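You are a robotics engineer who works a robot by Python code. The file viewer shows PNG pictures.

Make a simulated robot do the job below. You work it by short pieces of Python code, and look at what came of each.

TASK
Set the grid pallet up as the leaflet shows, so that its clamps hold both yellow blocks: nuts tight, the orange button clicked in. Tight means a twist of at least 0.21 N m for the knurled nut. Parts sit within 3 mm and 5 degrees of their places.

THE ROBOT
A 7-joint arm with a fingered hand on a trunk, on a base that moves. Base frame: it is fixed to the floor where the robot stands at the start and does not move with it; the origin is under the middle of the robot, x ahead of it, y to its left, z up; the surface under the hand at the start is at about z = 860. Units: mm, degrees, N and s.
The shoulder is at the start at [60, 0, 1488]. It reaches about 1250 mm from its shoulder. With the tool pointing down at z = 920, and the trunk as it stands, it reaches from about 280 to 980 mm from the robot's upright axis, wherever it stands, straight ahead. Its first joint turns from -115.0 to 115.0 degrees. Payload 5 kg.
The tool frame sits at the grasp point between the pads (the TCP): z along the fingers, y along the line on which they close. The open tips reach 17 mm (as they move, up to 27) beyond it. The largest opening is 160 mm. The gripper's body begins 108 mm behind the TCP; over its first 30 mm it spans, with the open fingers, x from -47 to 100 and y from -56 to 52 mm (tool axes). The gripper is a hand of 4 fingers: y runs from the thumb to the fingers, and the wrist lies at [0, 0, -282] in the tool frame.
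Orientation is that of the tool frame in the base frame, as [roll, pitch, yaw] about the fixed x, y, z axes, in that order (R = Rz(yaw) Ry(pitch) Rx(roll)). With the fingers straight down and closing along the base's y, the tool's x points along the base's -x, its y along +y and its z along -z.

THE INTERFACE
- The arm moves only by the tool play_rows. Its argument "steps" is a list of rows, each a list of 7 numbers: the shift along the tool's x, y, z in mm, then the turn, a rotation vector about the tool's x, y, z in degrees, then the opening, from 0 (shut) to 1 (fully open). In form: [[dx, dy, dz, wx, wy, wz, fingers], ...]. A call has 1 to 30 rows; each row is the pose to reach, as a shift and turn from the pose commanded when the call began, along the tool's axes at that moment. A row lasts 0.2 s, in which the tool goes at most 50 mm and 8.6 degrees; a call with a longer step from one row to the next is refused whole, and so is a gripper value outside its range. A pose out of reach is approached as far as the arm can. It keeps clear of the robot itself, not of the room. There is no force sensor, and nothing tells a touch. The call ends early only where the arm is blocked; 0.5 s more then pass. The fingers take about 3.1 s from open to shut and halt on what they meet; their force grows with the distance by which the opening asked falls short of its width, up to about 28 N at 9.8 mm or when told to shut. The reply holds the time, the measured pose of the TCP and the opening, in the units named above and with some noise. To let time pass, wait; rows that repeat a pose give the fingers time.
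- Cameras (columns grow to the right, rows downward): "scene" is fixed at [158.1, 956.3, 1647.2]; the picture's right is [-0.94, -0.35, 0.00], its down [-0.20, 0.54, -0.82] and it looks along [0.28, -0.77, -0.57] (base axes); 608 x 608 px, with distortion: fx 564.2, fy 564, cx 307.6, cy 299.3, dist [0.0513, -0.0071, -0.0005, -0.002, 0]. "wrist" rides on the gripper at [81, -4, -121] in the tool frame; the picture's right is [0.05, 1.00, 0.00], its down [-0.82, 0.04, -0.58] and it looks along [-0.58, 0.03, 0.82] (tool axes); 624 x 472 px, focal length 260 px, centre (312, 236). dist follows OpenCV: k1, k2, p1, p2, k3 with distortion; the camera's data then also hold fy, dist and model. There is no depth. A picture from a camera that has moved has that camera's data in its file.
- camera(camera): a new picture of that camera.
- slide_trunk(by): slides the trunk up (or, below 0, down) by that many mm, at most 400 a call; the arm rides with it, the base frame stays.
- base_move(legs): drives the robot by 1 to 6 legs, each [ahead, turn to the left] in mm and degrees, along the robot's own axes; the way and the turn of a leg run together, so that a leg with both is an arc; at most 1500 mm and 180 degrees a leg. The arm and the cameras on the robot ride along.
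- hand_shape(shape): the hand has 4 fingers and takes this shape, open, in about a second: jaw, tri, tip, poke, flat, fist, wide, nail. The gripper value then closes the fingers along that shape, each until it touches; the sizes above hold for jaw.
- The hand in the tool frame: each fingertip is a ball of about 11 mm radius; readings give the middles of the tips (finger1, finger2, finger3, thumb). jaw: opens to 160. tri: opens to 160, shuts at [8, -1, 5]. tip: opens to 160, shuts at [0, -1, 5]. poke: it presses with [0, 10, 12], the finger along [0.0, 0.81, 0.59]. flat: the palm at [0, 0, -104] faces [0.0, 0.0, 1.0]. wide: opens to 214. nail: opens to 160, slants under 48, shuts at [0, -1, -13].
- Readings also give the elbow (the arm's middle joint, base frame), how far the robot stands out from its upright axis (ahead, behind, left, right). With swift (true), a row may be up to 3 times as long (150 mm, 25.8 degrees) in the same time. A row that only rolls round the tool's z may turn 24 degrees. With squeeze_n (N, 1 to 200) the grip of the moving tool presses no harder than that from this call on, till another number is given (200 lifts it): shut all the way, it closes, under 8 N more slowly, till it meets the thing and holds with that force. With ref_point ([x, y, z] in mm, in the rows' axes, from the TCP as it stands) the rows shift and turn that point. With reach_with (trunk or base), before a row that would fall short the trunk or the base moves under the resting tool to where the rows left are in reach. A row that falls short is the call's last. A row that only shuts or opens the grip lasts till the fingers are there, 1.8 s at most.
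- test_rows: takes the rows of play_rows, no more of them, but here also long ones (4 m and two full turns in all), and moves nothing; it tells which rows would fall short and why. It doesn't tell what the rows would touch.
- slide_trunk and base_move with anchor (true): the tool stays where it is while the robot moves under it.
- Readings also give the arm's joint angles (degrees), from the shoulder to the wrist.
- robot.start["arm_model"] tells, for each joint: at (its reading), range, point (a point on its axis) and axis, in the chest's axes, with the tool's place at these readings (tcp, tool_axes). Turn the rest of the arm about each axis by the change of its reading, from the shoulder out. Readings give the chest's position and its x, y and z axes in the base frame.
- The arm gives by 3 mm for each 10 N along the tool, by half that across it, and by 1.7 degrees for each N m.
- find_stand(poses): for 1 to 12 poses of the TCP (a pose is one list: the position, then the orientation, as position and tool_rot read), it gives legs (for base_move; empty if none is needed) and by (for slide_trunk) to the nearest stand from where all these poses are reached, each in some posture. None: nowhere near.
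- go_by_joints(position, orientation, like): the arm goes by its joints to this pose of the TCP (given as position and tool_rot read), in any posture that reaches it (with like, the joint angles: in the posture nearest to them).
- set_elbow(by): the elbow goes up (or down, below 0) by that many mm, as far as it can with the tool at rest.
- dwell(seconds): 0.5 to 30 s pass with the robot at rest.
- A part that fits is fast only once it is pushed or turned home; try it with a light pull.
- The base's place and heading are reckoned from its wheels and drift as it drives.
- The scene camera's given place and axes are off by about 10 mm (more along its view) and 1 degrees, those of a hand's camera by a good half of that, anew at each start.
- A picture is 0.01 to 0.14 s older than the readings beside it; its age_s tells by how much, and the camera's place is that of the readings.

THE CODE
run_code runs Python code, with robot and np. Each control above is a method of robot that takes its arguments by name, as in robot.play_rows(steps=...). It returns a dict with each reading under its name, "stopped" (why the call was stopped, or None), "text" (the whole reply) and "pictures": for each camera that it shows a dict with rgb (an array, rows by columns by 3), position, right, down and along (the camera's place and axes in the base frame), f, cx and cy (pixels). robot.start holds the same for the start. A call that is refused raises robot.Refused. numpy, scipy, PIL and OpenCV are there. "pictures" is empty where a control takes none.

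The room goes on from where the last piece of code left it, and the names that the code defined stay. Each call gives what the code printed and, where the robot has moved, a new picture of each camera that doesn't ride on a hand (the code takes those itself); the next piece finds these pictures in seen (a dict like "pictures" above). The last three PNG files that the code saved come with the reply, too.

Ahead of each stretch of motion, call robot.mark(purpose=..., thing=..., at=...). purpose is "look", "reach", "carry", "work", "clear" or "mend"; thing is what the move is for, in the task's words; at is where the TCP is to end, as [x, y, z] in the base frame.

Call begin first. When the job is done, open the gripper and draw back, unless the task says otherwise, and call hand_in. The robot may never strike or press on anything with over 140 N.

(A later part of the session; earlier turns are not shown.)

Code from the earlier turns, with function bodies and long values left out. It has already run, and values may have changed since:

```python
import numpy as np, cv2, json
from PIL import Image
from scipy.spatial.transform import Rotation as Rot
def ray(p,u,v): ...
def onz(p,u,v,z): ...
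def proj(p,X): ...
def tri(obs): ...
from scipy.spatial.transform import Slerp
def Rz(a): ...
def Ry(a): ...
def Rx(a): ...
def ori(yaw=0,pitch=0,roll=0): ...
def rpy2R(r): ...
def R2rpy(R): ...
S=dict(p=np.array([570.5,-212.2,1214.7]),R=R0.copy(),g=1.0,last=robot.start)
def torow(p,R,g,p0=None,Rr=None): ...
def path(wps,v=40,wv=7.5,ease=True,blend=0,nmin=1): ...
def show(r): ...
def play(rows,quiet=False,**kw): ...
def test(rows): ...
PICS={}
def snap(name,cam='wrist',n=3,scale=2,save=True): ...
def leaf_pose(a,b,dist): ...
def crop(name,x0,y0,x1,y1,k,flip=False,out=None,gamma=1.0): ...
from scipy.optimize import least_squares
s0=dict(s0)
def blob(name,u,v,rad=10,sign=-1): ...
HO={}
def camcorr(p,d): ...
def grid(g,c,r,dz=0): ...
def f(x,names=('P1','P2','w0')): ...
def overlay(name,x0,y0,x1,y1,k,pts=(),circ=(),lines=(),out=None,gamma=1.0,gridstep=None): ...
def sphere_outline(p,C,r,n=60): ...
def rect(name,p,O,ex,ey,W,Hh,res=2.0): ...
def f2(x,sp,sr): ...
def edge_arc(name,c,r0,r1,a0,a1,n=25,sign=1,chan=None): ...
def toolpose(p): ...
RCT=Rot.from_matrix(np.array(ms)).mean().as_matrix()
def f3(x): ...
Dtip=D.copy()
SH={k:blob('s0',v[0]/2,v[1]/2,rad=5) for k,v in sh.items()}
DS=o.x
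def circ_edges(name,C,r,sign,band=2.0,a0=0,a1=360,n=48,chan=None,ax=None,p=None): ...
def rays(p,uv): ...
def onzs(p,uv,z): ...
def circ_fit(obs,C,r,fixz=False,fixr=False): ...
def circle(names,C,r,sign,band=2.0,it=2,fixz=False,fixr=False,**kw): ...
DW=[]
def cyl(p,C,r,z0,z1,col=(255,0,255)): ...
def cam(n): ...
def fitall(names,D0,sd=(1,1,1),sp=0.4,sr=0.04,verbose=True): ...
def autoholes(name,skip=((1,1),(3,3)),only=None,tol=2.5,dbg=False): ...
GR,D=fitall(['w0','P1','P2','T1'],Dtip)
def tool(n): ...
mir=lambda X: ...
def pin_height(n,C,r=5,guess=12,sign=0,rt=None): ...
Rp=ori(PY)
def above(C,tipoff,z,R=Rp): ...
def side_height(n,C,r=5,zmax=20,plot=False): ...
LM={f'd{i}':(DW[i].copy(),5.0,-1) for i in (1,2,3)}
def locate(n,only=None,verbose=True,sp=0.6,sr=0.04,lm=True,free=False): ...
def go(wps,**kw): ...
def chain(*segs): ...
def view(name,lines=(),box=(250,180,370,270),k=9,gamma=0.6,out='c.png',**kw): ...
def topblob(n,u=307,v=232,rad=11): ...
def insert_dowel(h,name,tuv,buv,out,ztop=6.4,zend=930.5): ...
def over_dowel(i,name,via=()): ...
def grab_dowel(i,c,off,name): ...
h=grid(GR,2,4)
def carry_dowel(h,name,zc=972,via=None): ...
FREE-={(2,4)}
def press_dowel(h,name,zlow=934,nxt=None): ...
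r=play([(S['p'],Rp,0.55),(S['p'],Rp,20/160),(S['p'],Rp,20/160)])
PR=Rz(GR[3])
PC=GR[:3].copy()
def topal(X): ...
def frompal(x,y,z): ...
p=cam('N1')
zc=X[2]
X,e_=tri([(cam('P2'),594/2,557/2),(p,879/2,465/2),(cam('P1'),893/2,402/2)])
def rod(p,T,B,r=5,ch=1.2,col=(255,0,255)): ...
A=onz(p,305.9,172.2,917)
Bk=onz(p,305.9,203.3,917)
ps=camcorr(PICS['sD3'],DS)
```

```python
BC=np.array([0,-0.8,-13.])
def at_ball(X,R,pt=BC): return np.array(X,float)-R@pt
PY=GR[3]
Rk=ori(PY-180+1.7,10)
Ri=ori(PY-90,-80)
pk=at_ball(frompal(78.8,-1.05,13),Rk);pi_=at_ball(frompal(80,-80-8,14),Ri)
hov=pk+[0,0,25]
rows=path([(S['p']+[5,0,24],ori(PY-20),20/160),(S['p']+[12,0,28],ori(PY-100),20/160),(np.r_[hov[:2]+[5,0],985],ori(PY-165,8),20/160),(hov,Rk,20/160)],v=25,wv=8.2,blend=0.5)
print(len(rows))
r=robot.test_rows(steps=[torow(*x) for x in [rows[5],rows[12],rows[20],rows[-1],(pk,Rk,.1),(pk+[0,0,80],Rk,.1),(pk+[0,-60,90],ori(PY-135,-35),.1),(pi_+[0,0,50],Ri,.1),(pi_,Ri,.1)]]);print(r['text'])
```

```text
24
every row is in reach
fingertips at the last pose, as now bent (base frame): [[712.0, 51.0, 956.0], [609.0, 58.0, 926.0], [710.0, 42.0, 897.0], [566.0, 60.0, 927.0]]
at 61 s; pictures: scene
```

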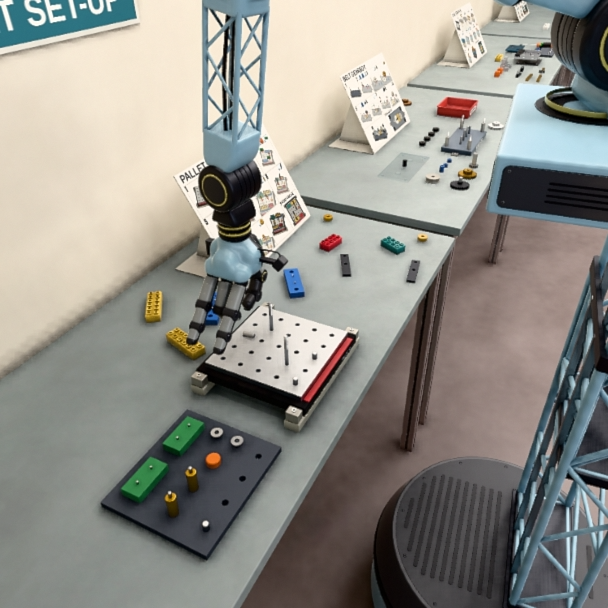

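```python
robot.mark(purpose='mend',thing='dowel',at=pk.tolist())
r=play(rows);print(r['fingertips'])
FREE=(FREE|{(2,4)})-{(2,4)}
snap('N2',n=4);off=locate('N2',sp=1.5,sr=0.1)
p=cam('N2');tp,tR=tool('N2')
Bk=A+(Bk-A)/np.linalg.norm(Bk-A)*25
view('N2',rod(p,Bk,A)+[sphere_outline(p,tp+tR@np.array(r['fingertips'][i]),rr) for i,rr in((1,10.5),(3,12))],box=(240,170,380,290),k=9,gamma=0.7)
```

```text
t 66.0 pos [593.7, 146.4, 938.2] rot [179.8, 10.1, -4.6] open 19.6 q [-44.3, 75.1, -37.6, 104.1, 73.5, 43.9, 53.3]  
   cmd [594.79 145.66 937.22] err [-1.09  0.74  0.98] rot err [-0.19  0.12 -0.08]
[[30.2, 123.0, -13.2], [-0.4, 19.5, -11.6], [-30.1, 125.2, -14.8], [-0.1, -23.1, -14.2]]
N2 holes 0 [] tool [593.48 145.98 937.98] off [-1.31  0.32  0.76] rot off [ 0.01  0.23 -0.12]
at 66 s; pictures: scene, N2.png, c.png
```

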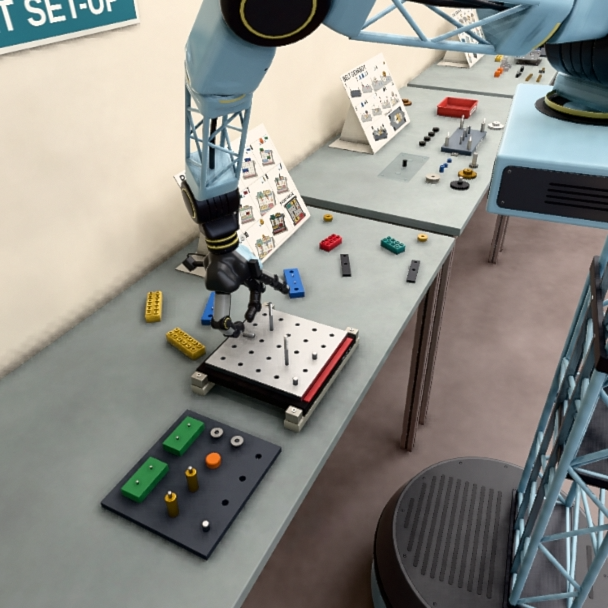

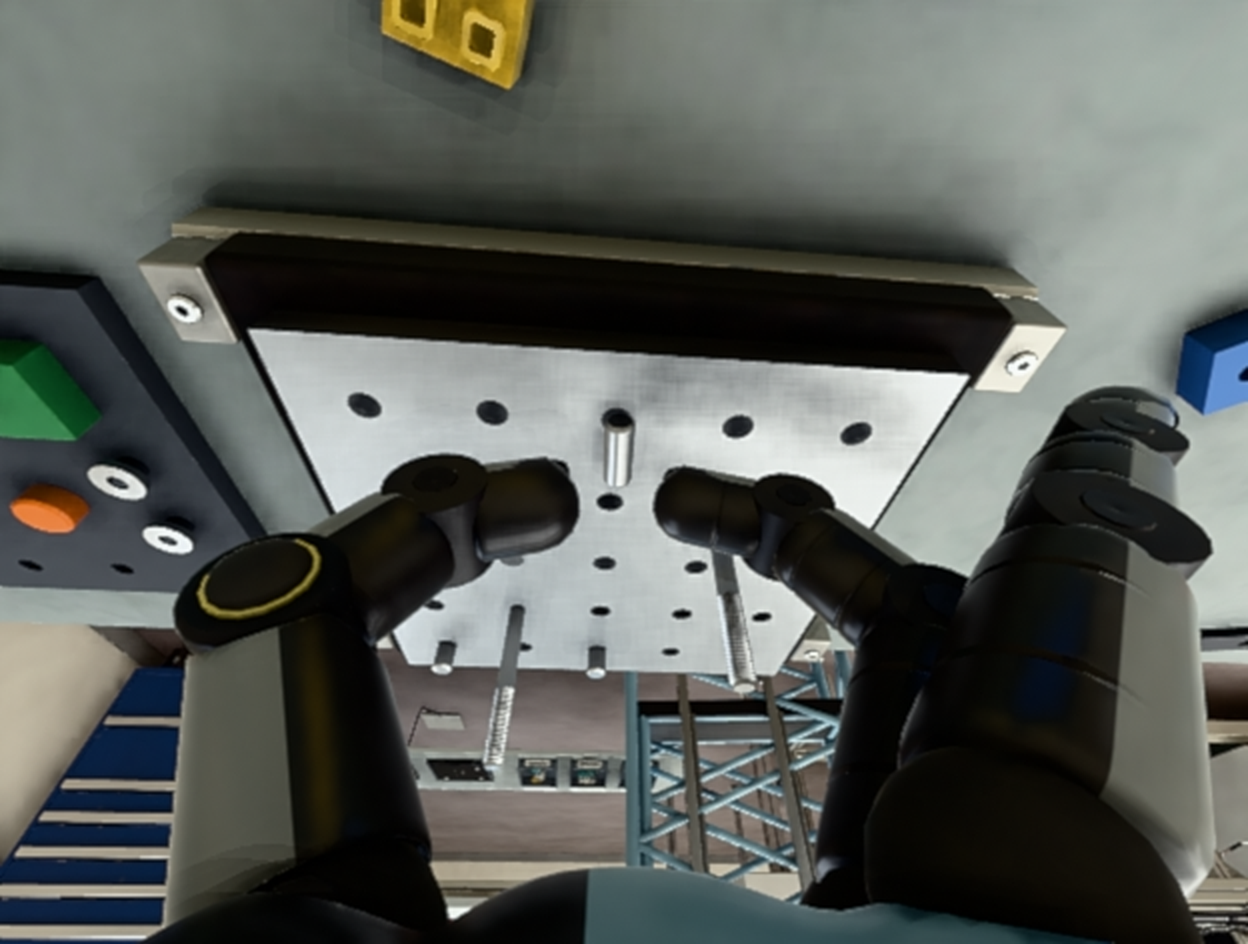

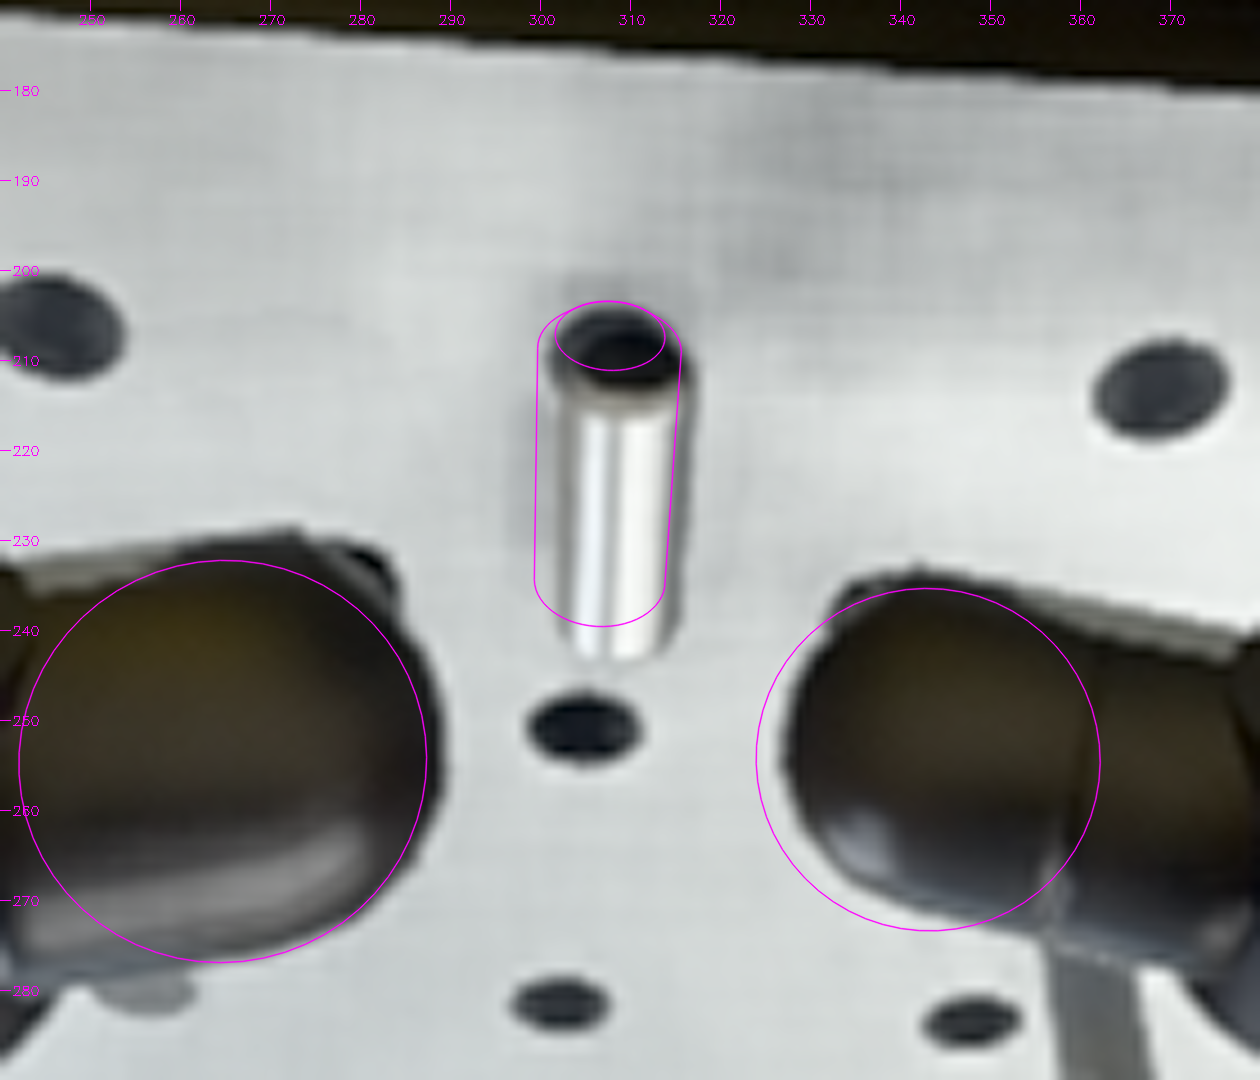

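```python
hh={(0,4):(365,404),(1,4):(492,412),(3,4):(738,426),(4,4):(856,433),(2,3):(609,501),(2,2):(604,563),(3,2):(696,567),(2,1):(600,611),(3,1):(682,613),(4,1):(762,617),(3,0):(670,651)}
X=np.array([grid(GR,*k) for k in hh]);U=np.array(list(hh.values()))/2
PICS['N2']['e']=least_squares(lambda e:np.r_[(proj(camcorr(PICS['N2'],D+e),X)-U).ravel()/0.4,e[:3]/3,e[3:]/0.1],np.zeros(6)).x
HO['N2']=autoholes('N2',only=FREE);print(PICS['N2']['e'],len(HO['N2']))
A_p,Bk_p=topal(A),topal(Bk);old=(GR.copy(),D.copy())
use=['w0','P1','P2','T1','H1','H2','H3','H6','D2d','D2eq','D3d','D3eq','N1','N2']
def fitall(names,D0,sd=(1,1,1),sp=0.55,sr=0.05,verbose=True):
    N=len(names)
    def f(x):
        g=np.r_[x[:4],40];d=x[4:10];e=x[10:].reshape(N,6)
        res=[(proj(camcorr(PICS[n],d+e[i]),np.array([grid(g,*k) for k in HO[n]])).ravel()-np.array([v[:2] for v in HO[n].values()]).ravel())/0.08 for i,n in enumerate(names)]
        return np.concatenate(res+[(d[:3]-D0[:3])/np.array(sd),e[:,:3].ravel()/sp,e[:,3:].ravel()/sr])
    o=least_squares(f,np.r_[GR[:4],D,np.zeros(6*N)],loss='soft_l1',f_scale=2)
    for i,n in enumerate(names): PICS[n]['e']=o.x[10:].reshape(N,6)[i]
    if verbose: print('grid',o.x[:4],'D',o.x[4:10],'chi2',2*o.cost,len(o.fun)-len(o.x));print(o.x[10:].reshape(N,6)[-4:])
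    return np.r_[o.x[:4],40],o.x[4:10]
GR2,D2=fitall(use,Dtip,sd=(1,1,1))
print('camera shift in tool axes',RCT@(D2[:3]-D[:3]))
```

```text
[-1.32 -1.93 -1.19  0.04  0.01 -0.04] 9
grid [517.66 155.28 912.09  -6.2 ] D [ 1.07 -6.12 -7.63  0.47  0.16  0.53] chi2 119.47935768723167 353
[[ 0.11  0.25 -0.68  0.   -0.03  0.  ]
 [-0.68  0.1   0.06  0.03 -0.03  0.01]
 [-0.6   0.2   0.25  0.04 -0.04  0.  ]
 [-0.13 -0.51  0.3   0.05  0.04  0.02]]
camera shift in tool axes [ 1.05 -0.93 -0.09]
at 66 s; pictures: none, as the robot has not moved
```

```python
DWp=[topal(c) for c in DW];LMp={k:(topal(v[0]),v[1],v[2]) for k,v in LM.items()}
GR,D=GR2,D2;PR=Rz(GR[3]);PC=GR[:3].copy();PY=GR[3];Rp=ori(PY)
DW=[frompal(*c) for c in DWp];LM={k:(frompal(*v[0]),v[1],v[2]) for k,v in LMp.items()}
DS=least_squares(lambda d:np.r_[np.concatenate([proj(camcorr(s0,d),grid(GR,*k))[0]-v[:2] for k,v in SH.items()])/0.1,d[:3]/15],np.zeros(6)).x
A,Bk=frompal(*A_p),frompal(*Bk_p)
off=locate('N2');p=cam('N2');tp,tR=tool('N2')
view('N2',rod(p,Bk,A)+[sphere_outline(p,tp+tR@np.array(S['last']['fingertips'][i]),rr) for i,rr in((1,10.5),(3,12))],box=(240,170,380,290),k=8,gamma=0.7)
print(A_p,Bk_p)
```

```text
N2 holes 9 ['w0', 'w1'] tool [593.69 146.03 937.28] off [-1.1   0.38  0.07] rot off [-0.07  0.19 -0.09]
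[58.2  -1.66  4.98] [83.19 -0.92  4.98]
at 66 s; pictures: c.png
```

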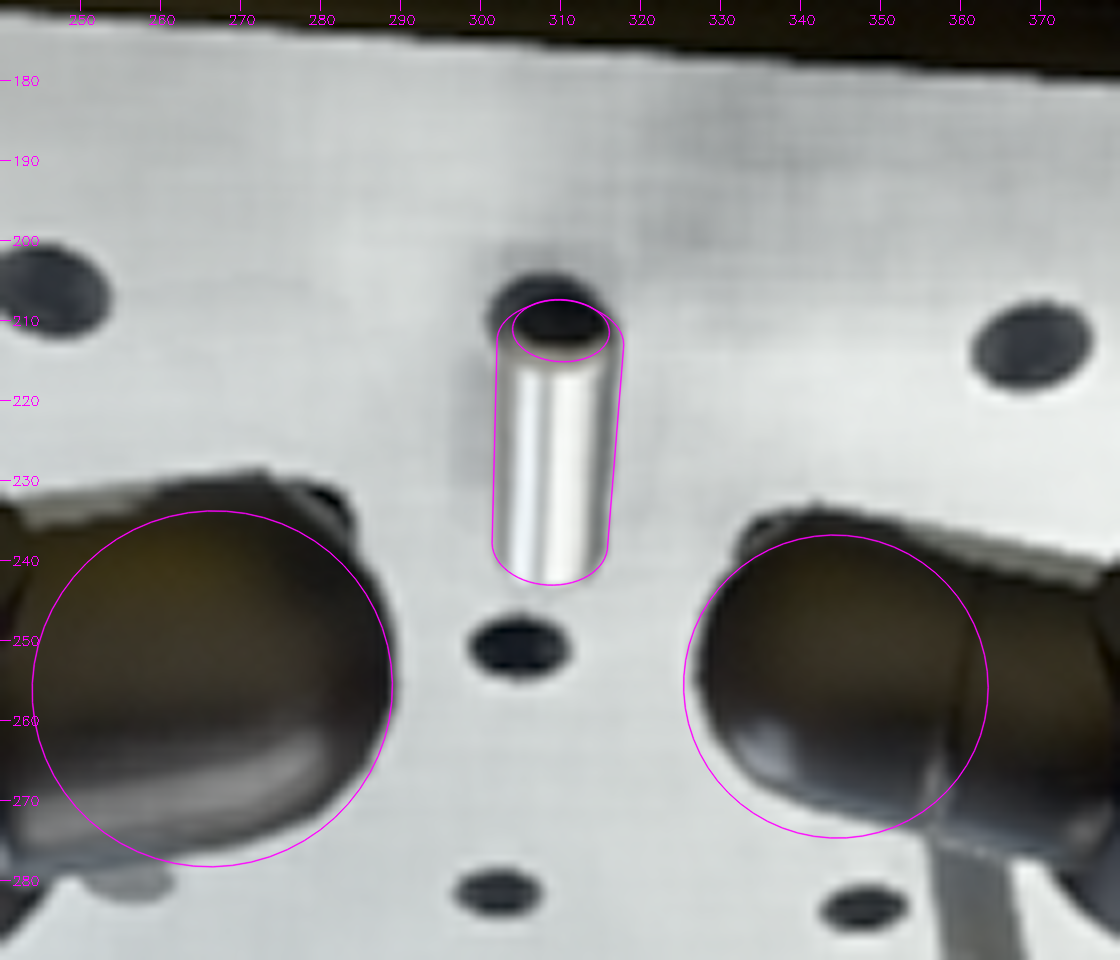

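```python
BC=np.array([0.4,-0.8,-13.])
pk=at_ball(frompal(78.2,-1.07,12.2),Rk)-off
r=go([(pk,Rk,20/160)],v=8);print(r['fingertips'])
snap('N3',n=3,save=False);off3=locate('N3');p=cam('N3');tp,tR=tool('N3');print('ball centre',topal(tp+tR@BC))
view('N3',rod(p,Bk,A),box=(240,190,380,310),k=8,gamma=0.7)
```

```text
t 67.3 pos [593.7, 145.4, 913.1] rot [179.9, 10.0, -4.6] open 20.3 q [-43.2, 77.1, -36.0, 102.5, 74.6, 42.5, 52.6]  
   cmd [594.07 144.78 911.42] err [-0.37  0.62  1.68] rot err [-0.1   0.01 -0.1 ]
[[30.2, 123.0, -13.2], [-0.4, 19.5, -11.6], [-30.1, 125.2, -14.8], [-0.4, -21.7, -13.5]]
N3 holes 8 ['w0', 'w1'] tool [593.1  144.36 912.89] off [-0.97 -0.41  1.47] rot off [-0.03  0.05 -0.12]
ball centre [78.82 -1.83 13.53]
at 67 s; pictures: scene, c.png
```

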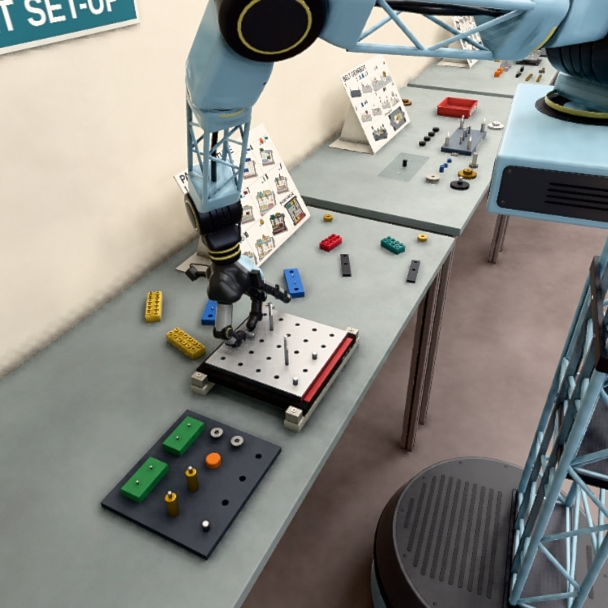

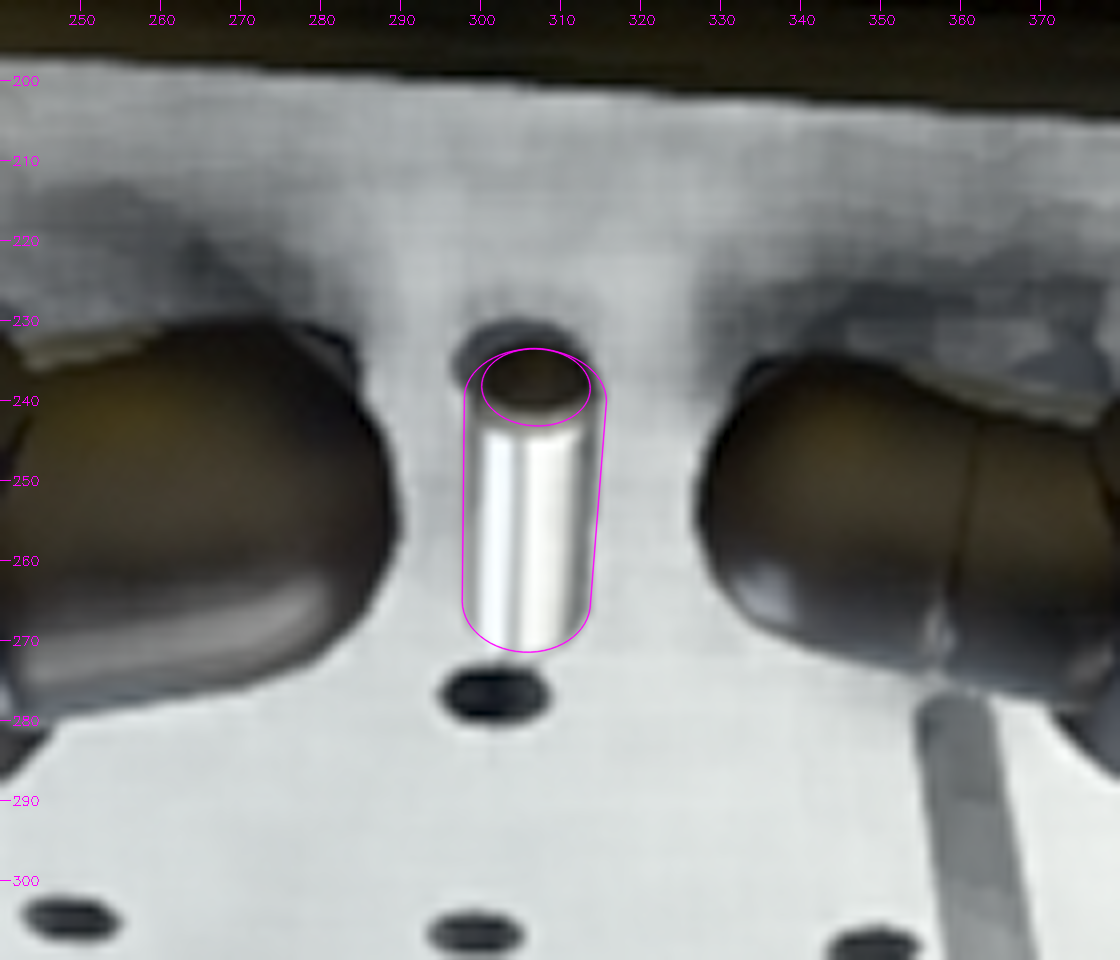

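```python
q=S['p']+PR@np.array([-0.4,0.7,0.7])
r=play([(q,Rk,20/160),(q,Rk,0)],squeeze_n=5);print(r['fingertips'])
snap('N4',n=3,save=False);locate('N4');p=cam('N4');tp,tR=tool('N4');print('ball centre',topal(tp+tR@BC))
view('N4',rod(p,Bk,A),box=(260,205,360,300),k=10,gamma=0.7)
```

```text
t 68.2 pos [593.0, 146.1, 913.7] rot [179.9, 10.0, -4.5] open 9.6 q [-43.2, 77.0, -36.0, 102.5, 74.5, 42.5, 52.7]  
   cmd [593.75 145.51 912.12] err [-0.75  0.59  1.58] rot err [-0.1   0.01 -0.  ]
[[30.2, 121.9, -12.2], [-0.2, 13.0, -12.0], [-30.1, 125.2, -14.8], [-0.3, -16.9, -14.8]]
N4 holes 7 ['w0', 'w1'] tool [592.92 145.5  912.98] off [-0.83 -0.02  0.85] rot off [-0.03  0.05 -0.07]
ball centre [78.52 -0.72 13.61]
at 68 s; pictures: scene, c.png
```

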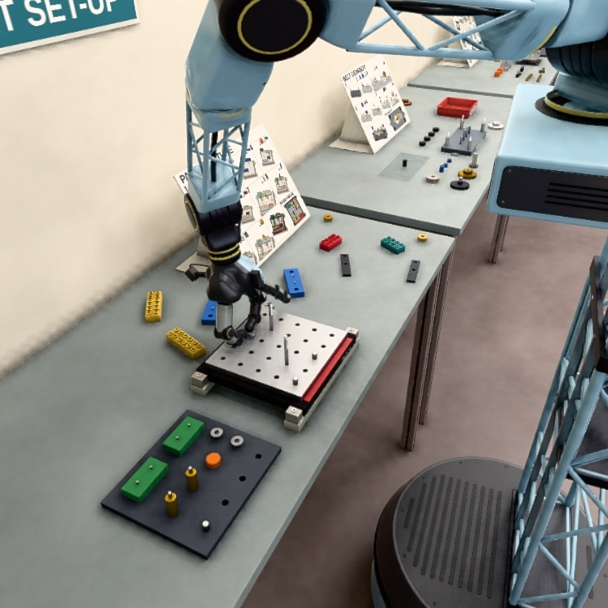

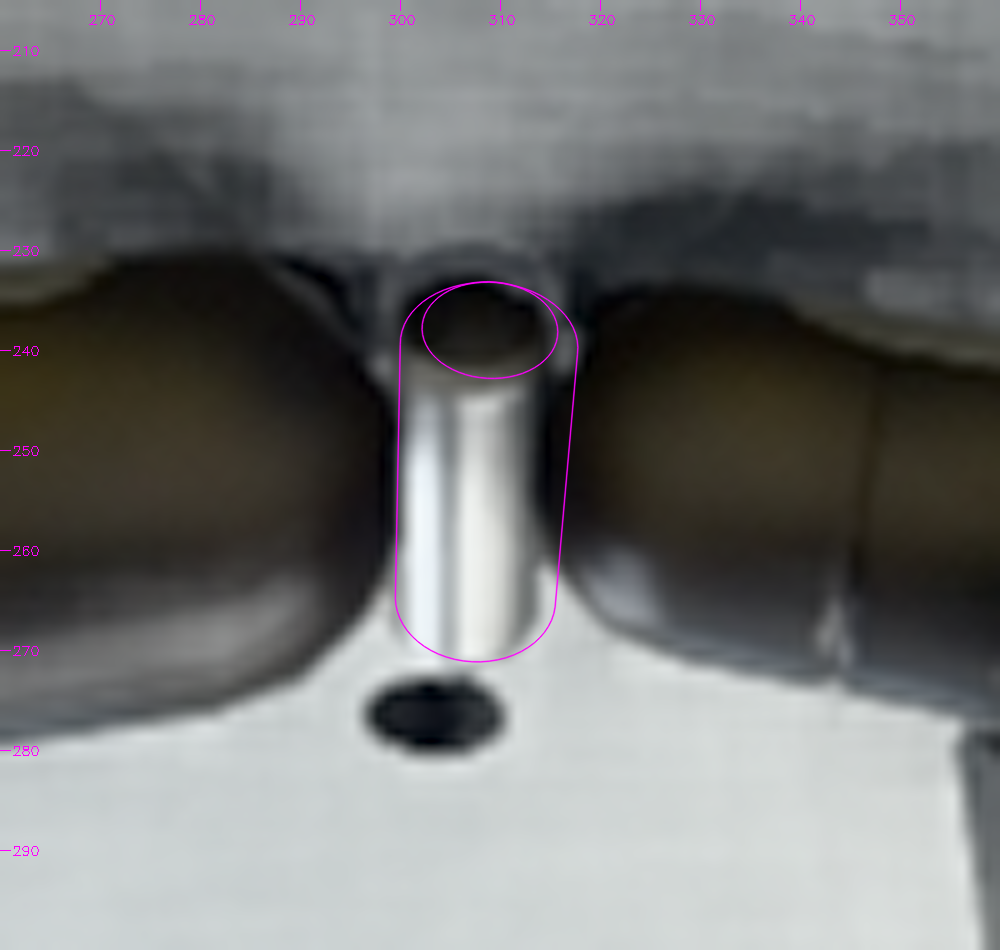

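```python
r=play([(q+[0,0,0.5],Rk,0),(q+[0,0,1.2],Rk,0),(q+[0,0,5],Rk,0)]);print(r['fingertips'])
snap('N5',n=3,save=False);locate('N5');p=cam('N5');tp,tR=tool('N5');print('ball centre',topal(tp+tR@BC))
view('N5',rod(p,Bk,A),box=(260,205,360,300),k=10,gamma=0.7)
```

```text
t 69.4 pos [594.3, 144.4, 916.3] rot [179.8, 9.9, -4.5] open 3.1 q [-43.7, 76.8, -36.6, 102.9, 74.7, 42.9, 52.5]  
   cmd [593.75 145.51 917.12] err [ 0.55 -1.11 -0.82] rot err [-0.2  -0.08  0.02]
[[30.2, 110.2, -3.8], [0.2, 10.5, -11.8], [-29.8, 108.8, -1.3], [-0.5, -15.3, -14.3]]
N5 holes 0 [] tool [594.55 145.16 915.11] off [ 0.8  -0.35 -2.02] rot off [-0.18  0.03 -0.03]
ball centre [80.16 -0.84 15.74]
at 69 s; pictures: scene, c.png
```

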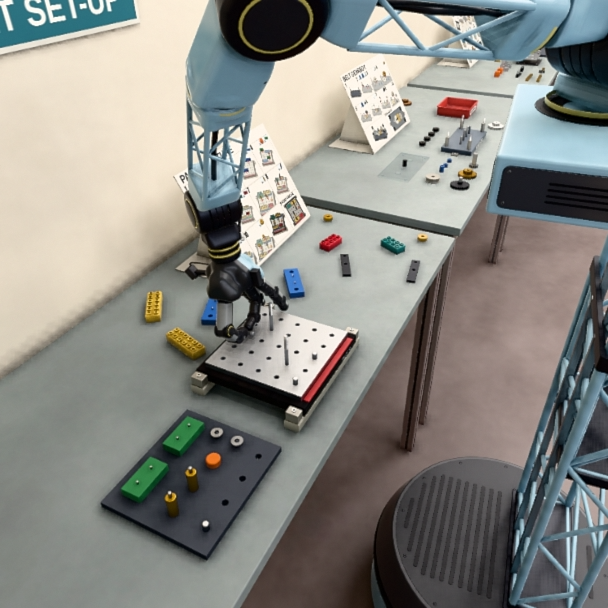

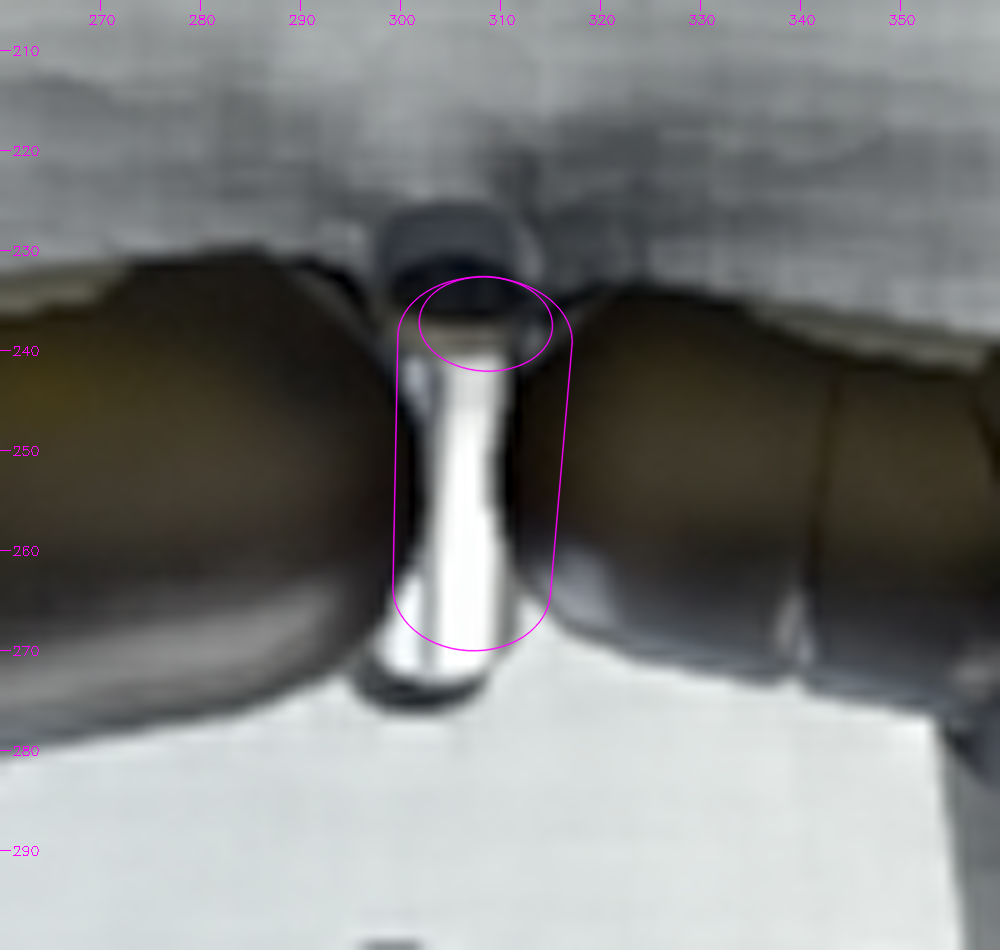

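```python
def e_for(P,tp_want):
    Rc=np.stack([P['right'],P['down'],P['along']],1)
    return np.r_[Rc.T@(tp_want-toolpose(P)[0]),0,0,0]
OFF=np.array([-0.6,-0.2,0.0])
def locate(n,only=None,verbose=True,sp=0.7,sr=0.05,lm=True,free=False):
    P=PICS[n];best=None
    for e0 in (e_for(P,(toolpose(P)[0]+P['cp']+OFF)/2),np.zeros(6),e_for(P,P['cp']+OFF)):
        P['e']=e0
        for it in range(2):
            h=autoholes(n,only=only if only is not None else FREE)
            X=[grid(GR,*k) for k in h];U=[v[:2] for v in h.values()];W=[0.08]*len(h);used=[]
            p=cam(n)
            for k,(C,r_,sg) in (LM.items() if lm else ()):
                if (C-p['position'])@p['along']<40: continue
                uv=proj(p,C)[0]
                if not(15<uv[0]<609 and 15<uv[1]<457): continue
                cc,rr,rms=circle([n],C,r_,sg,2.0,fixz=True,n=32)
                if rms<0.33 and abs(rr-r_)<0.4 and np.linalg.norm(cc-C)<2.5: X.append(C);U.append(proj(p,cc)[0]);W.append(0.3);used.append(k)
            def f(e):
                res=[e[:3]/sp,e[3:]/sr]
                if X: res.append(((proj(camcorr(P,D+e),np.array(X))-np.array(U))/np.array(W)[:,None]).ravel())
                if free: res.append((toolpose(camcorr(P,e))[0]-P['cp']-OFF)/0.55)
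                return np.concatenate(res)
            P['e']=least_squares(f,P['e'],loss='soft_l1',f_scale=2).x
        if best is None or len(X)>best[0]: best=(len(X),P['e'].copy(),h,used)
        if len(X)>=4: break
    _,P['e'],HO[n],used=best
    tp,tR=tool(n)
    if verbose: print(n,'holes',len(HO[n]),used,'tool',tp,'off',tp-P['cp'],'rot off',Rot.from_matrix(tR@P['cR'].T).as_rotvec(degrees=True))
    return tp-P['cp']
locate('N5');p=cam('N5');tp,tR=tool('N5');print('ball centre',topal(tp+tR@BC))
tp4,tR4=tool('N4');print('as picked, tool frame',tR4.T@(Bk-tp4),tR4.T@(A-tp4))
def rod_tool(n,T,ang,yaw=0,L=25):
    tp,tR=tool(n);d=np.array([-np.cos(np.radians(ang)),np.sin(np.radians(yaw)),np.sin(np.radians(ang))]);d/=np.linalg.norm(d)
    T=np.array(T,float);return tp+tR@T,tp+tR@(T+L*d)
ims=[]
for ang,T in((10,[4.2,-1,-3.5]),(0,[4.8,-1,-3.3]),(-8,[5,-1,-2.5])):
    ims.append(overlay('N5',285,220,330,285,12,lines=rod(p,*rod_tool('N5',T,ang,-1.5)),gamma=0.55,out='c.png'))
Image.fromarray(np.hstack(ims)).save('c.png')
snap('sN5',cam='scene',n=6,save=False);overlay('sN5',215,305,285,360,14,lines=rod(cam('sN5'),*rod_tool('N5',[4.8,-1,-3.3],0,-1.5)),out='c0.png')
```

```text
N5 holes 7 ['w0', 'w1'] tool [592.95 144.25 916.67] off [-0.8  -1.27 -0.45] rot off [-0.16  0.02  0.04]
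ball centre [78.67 -1.93 17.31]
as picked, tool frame [ 6.5  -0.47 -5.31] [-18.12  -0.44  -0.95]
at 69 s; pictures: c.png, c0.png
```

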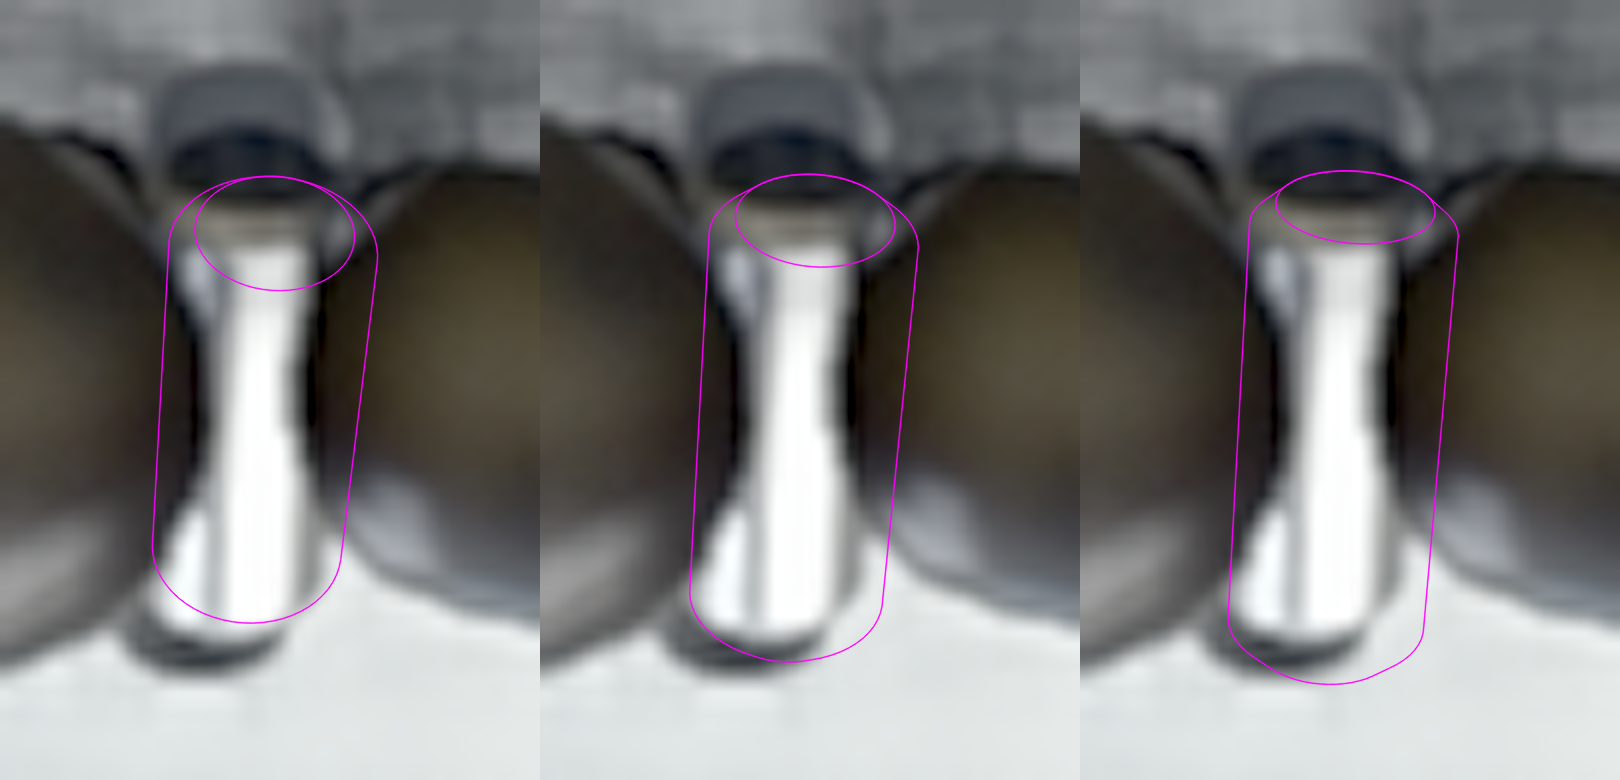

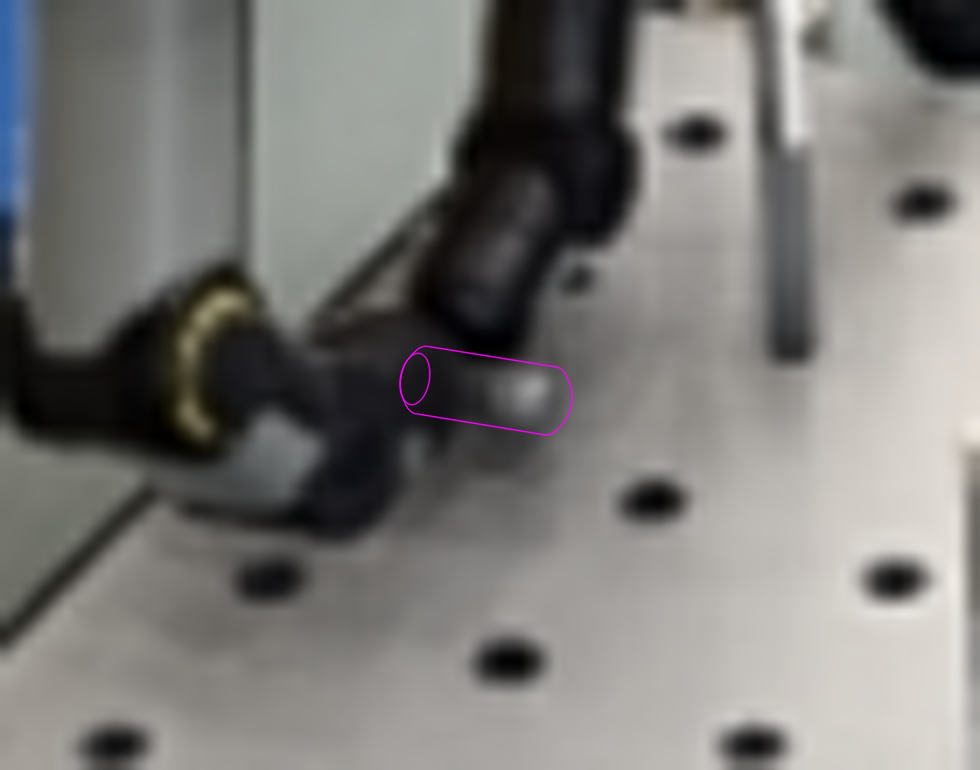

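```python
def fit_held(n,fuv,apex,z0,L=25):
    p=cam(n);tp,tR=tool(n)
    def model(x):
        Tx,Ty,ang,yaw=x;return rod_tool(n,[Tx,Ty,z0-Tx*np.tan(np.radians(ang))],ang,yaw,L)
    def f(x):
        T,B=model(x);ol=rod(p,T,B)[0][0]
        return np.r_[proj(p,T)[0]-fuv,proj(p,B)[0][0]-apex[0],ol[:,1].max()-apex[1]]
    o=least_squares(f,[6,-1,0,0],diff_step=1e-3,x_scale=[1,1,3,3]);T,B=model(o.x)
    return o.x,T,B,tR.T@(T-tp),tR.T@(B-tp)
for z0 in(-3,-4.2,-5.5): print(z0,*[np.round(a,1) for i,a in enumerate(fit_held('N5',(305.4,233.7),(304,273.3),z0)) if i in(0,3,4)])
q=S['p'].copy();Ri=ori(PY-90,-88)
Rm=Slerp([0,1],Rot.from_matrix([Rk,Ri]))
b0=q+Rk@BC
def ballpath(pts,g=0,**kw):
    # waypoints of the ball centre with orientations, densified so that the pinch (not the TCP) runs straight
    return path([(at_ball(X,R),R,g) for X,R in pts],**kw)
wps=[(frompal(84,-10,85),Rk),(frompal(86,-50,103),Rm(0.2).as_matrix()),(frompal(84,-80,103),Rm(0.55).as_matrix()),(frompal(81,-88,85),Rm(0.88).as_matrix()),(frompal(80,-88,50),Ri)]
rows=chain(([(q+[0,0,6],Rk,0),(q+[0,0,14],Rk,0),(q+[0,0,24],Rk,0)],None),([(at_ball(X,R),R,0) for X,R in wps],dict(v=18,wv=7,blend=0.8)))
print(len(rows));test(rows)
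```

```text
-3 [ 7.2 -2.5 -5.9 -0.1] [ 7.2 -2.5 -2.3] [-17.7  -2.6  -4.8]
-4.2 [ 8.1 -2.6 -4.8 -0.1] [ 8.1 -2.6 -3.5] [-16.8  -2.6  -5.6]
-5.5 [ 9.  -2.6 -3.7 -0.1] [ 9.  -2.6 -4.9] [-15.9  -2.6  -6.5]
25
every row is in reach
fingertips at the last pose, as now bent (base frame): [[699.0, 56.0, 992.0], [598.0, 58.0, 962.0], [697.0, 57.0, 932.0], [573.0, 59.0, 963.0]]
at 69 s; pictures: scene
```

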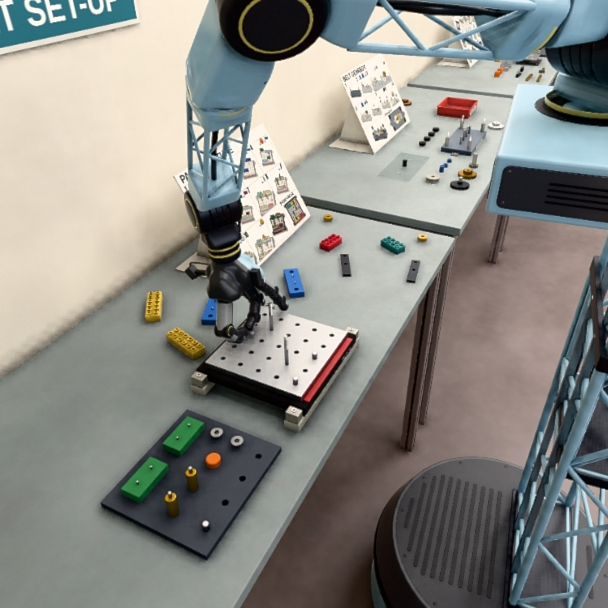

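```python
Ri=ori(PY-90,-90)
Rm=Slerp([0,1],Rot.from_matrix([Rk,Ri]))
wps=[(frompal(84,-10,85),Rk),(frompal(86,-50,103),Rm(0.2).as_matrix()),(frompal(84,-80,103),Rm(0.55).as_matrix()),(frompal(82,-88,85),Rm(0.88).as_matrix()),(frompal(82,-88,45),Ri)]
rows=chain(([(q+[0,0,6],Rk,0),(q+[0,0,14],Rk,0),(q+[0,0,24],Rk,0)],None),([(at_ball(X,R),R,0) for X,R in wps],dict(v=18,wv=7,blend=0.8)))
robot.mark(purpose='mend',thing='dowel',at=rows[-1][0].tolist())
r=play(rows,squeeze_n=7);print(r['fingertips'],r['elbow'])
FREE|={(2,4)}
snap('N6',n=4);off=locate('N6');p=cam('N6');tp,tR=tool('N6');print('ball centre',topal(tp+tR@BC))
h=grid(GR,4,4)
view('N6',cyl(p,h,5,912.1,912.1)+rod(p,*rod_tool('N6',[8.1,-2.6,-3.5],-4.8,0)),box=(265,215,345,315),k=10,gamma=0.7)
snap('sN6',cam='scene',n=8,save=False);overlay('sN6',225,225,385,335,8,out='c0.png')
```

```text
t 75.0 pos [590.9, 71.7, 957.5] rot [-33.7, -89.8, -62.4] open 0.6 q [14.1, 93.5, -9.3, 86.9, 82.6, 99.3, -91.6]  
   cmd [591.88  71.78 957.09] err [-0.98 -0.08  0.41] rot err [0.18 0.09 0.1 ]
[[30.1, 104.0, -0.2], [0.1, 9.8, -10.7], [-29.8, 103.5, -0.1], [-0.5, -15.3, -14.3]] [537.5, -126.3, 1412.6]
N6 holes 0 [] tool [590.1   71.16 957.6 ] off [-1.78 -0.62  0.51] rot off [ 0.12  0.1  -0.06]
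ball centre [ 80.28 -88.8   45.89]
at 75 s; pictures: scene, N6.png, c.png, c0.png
```

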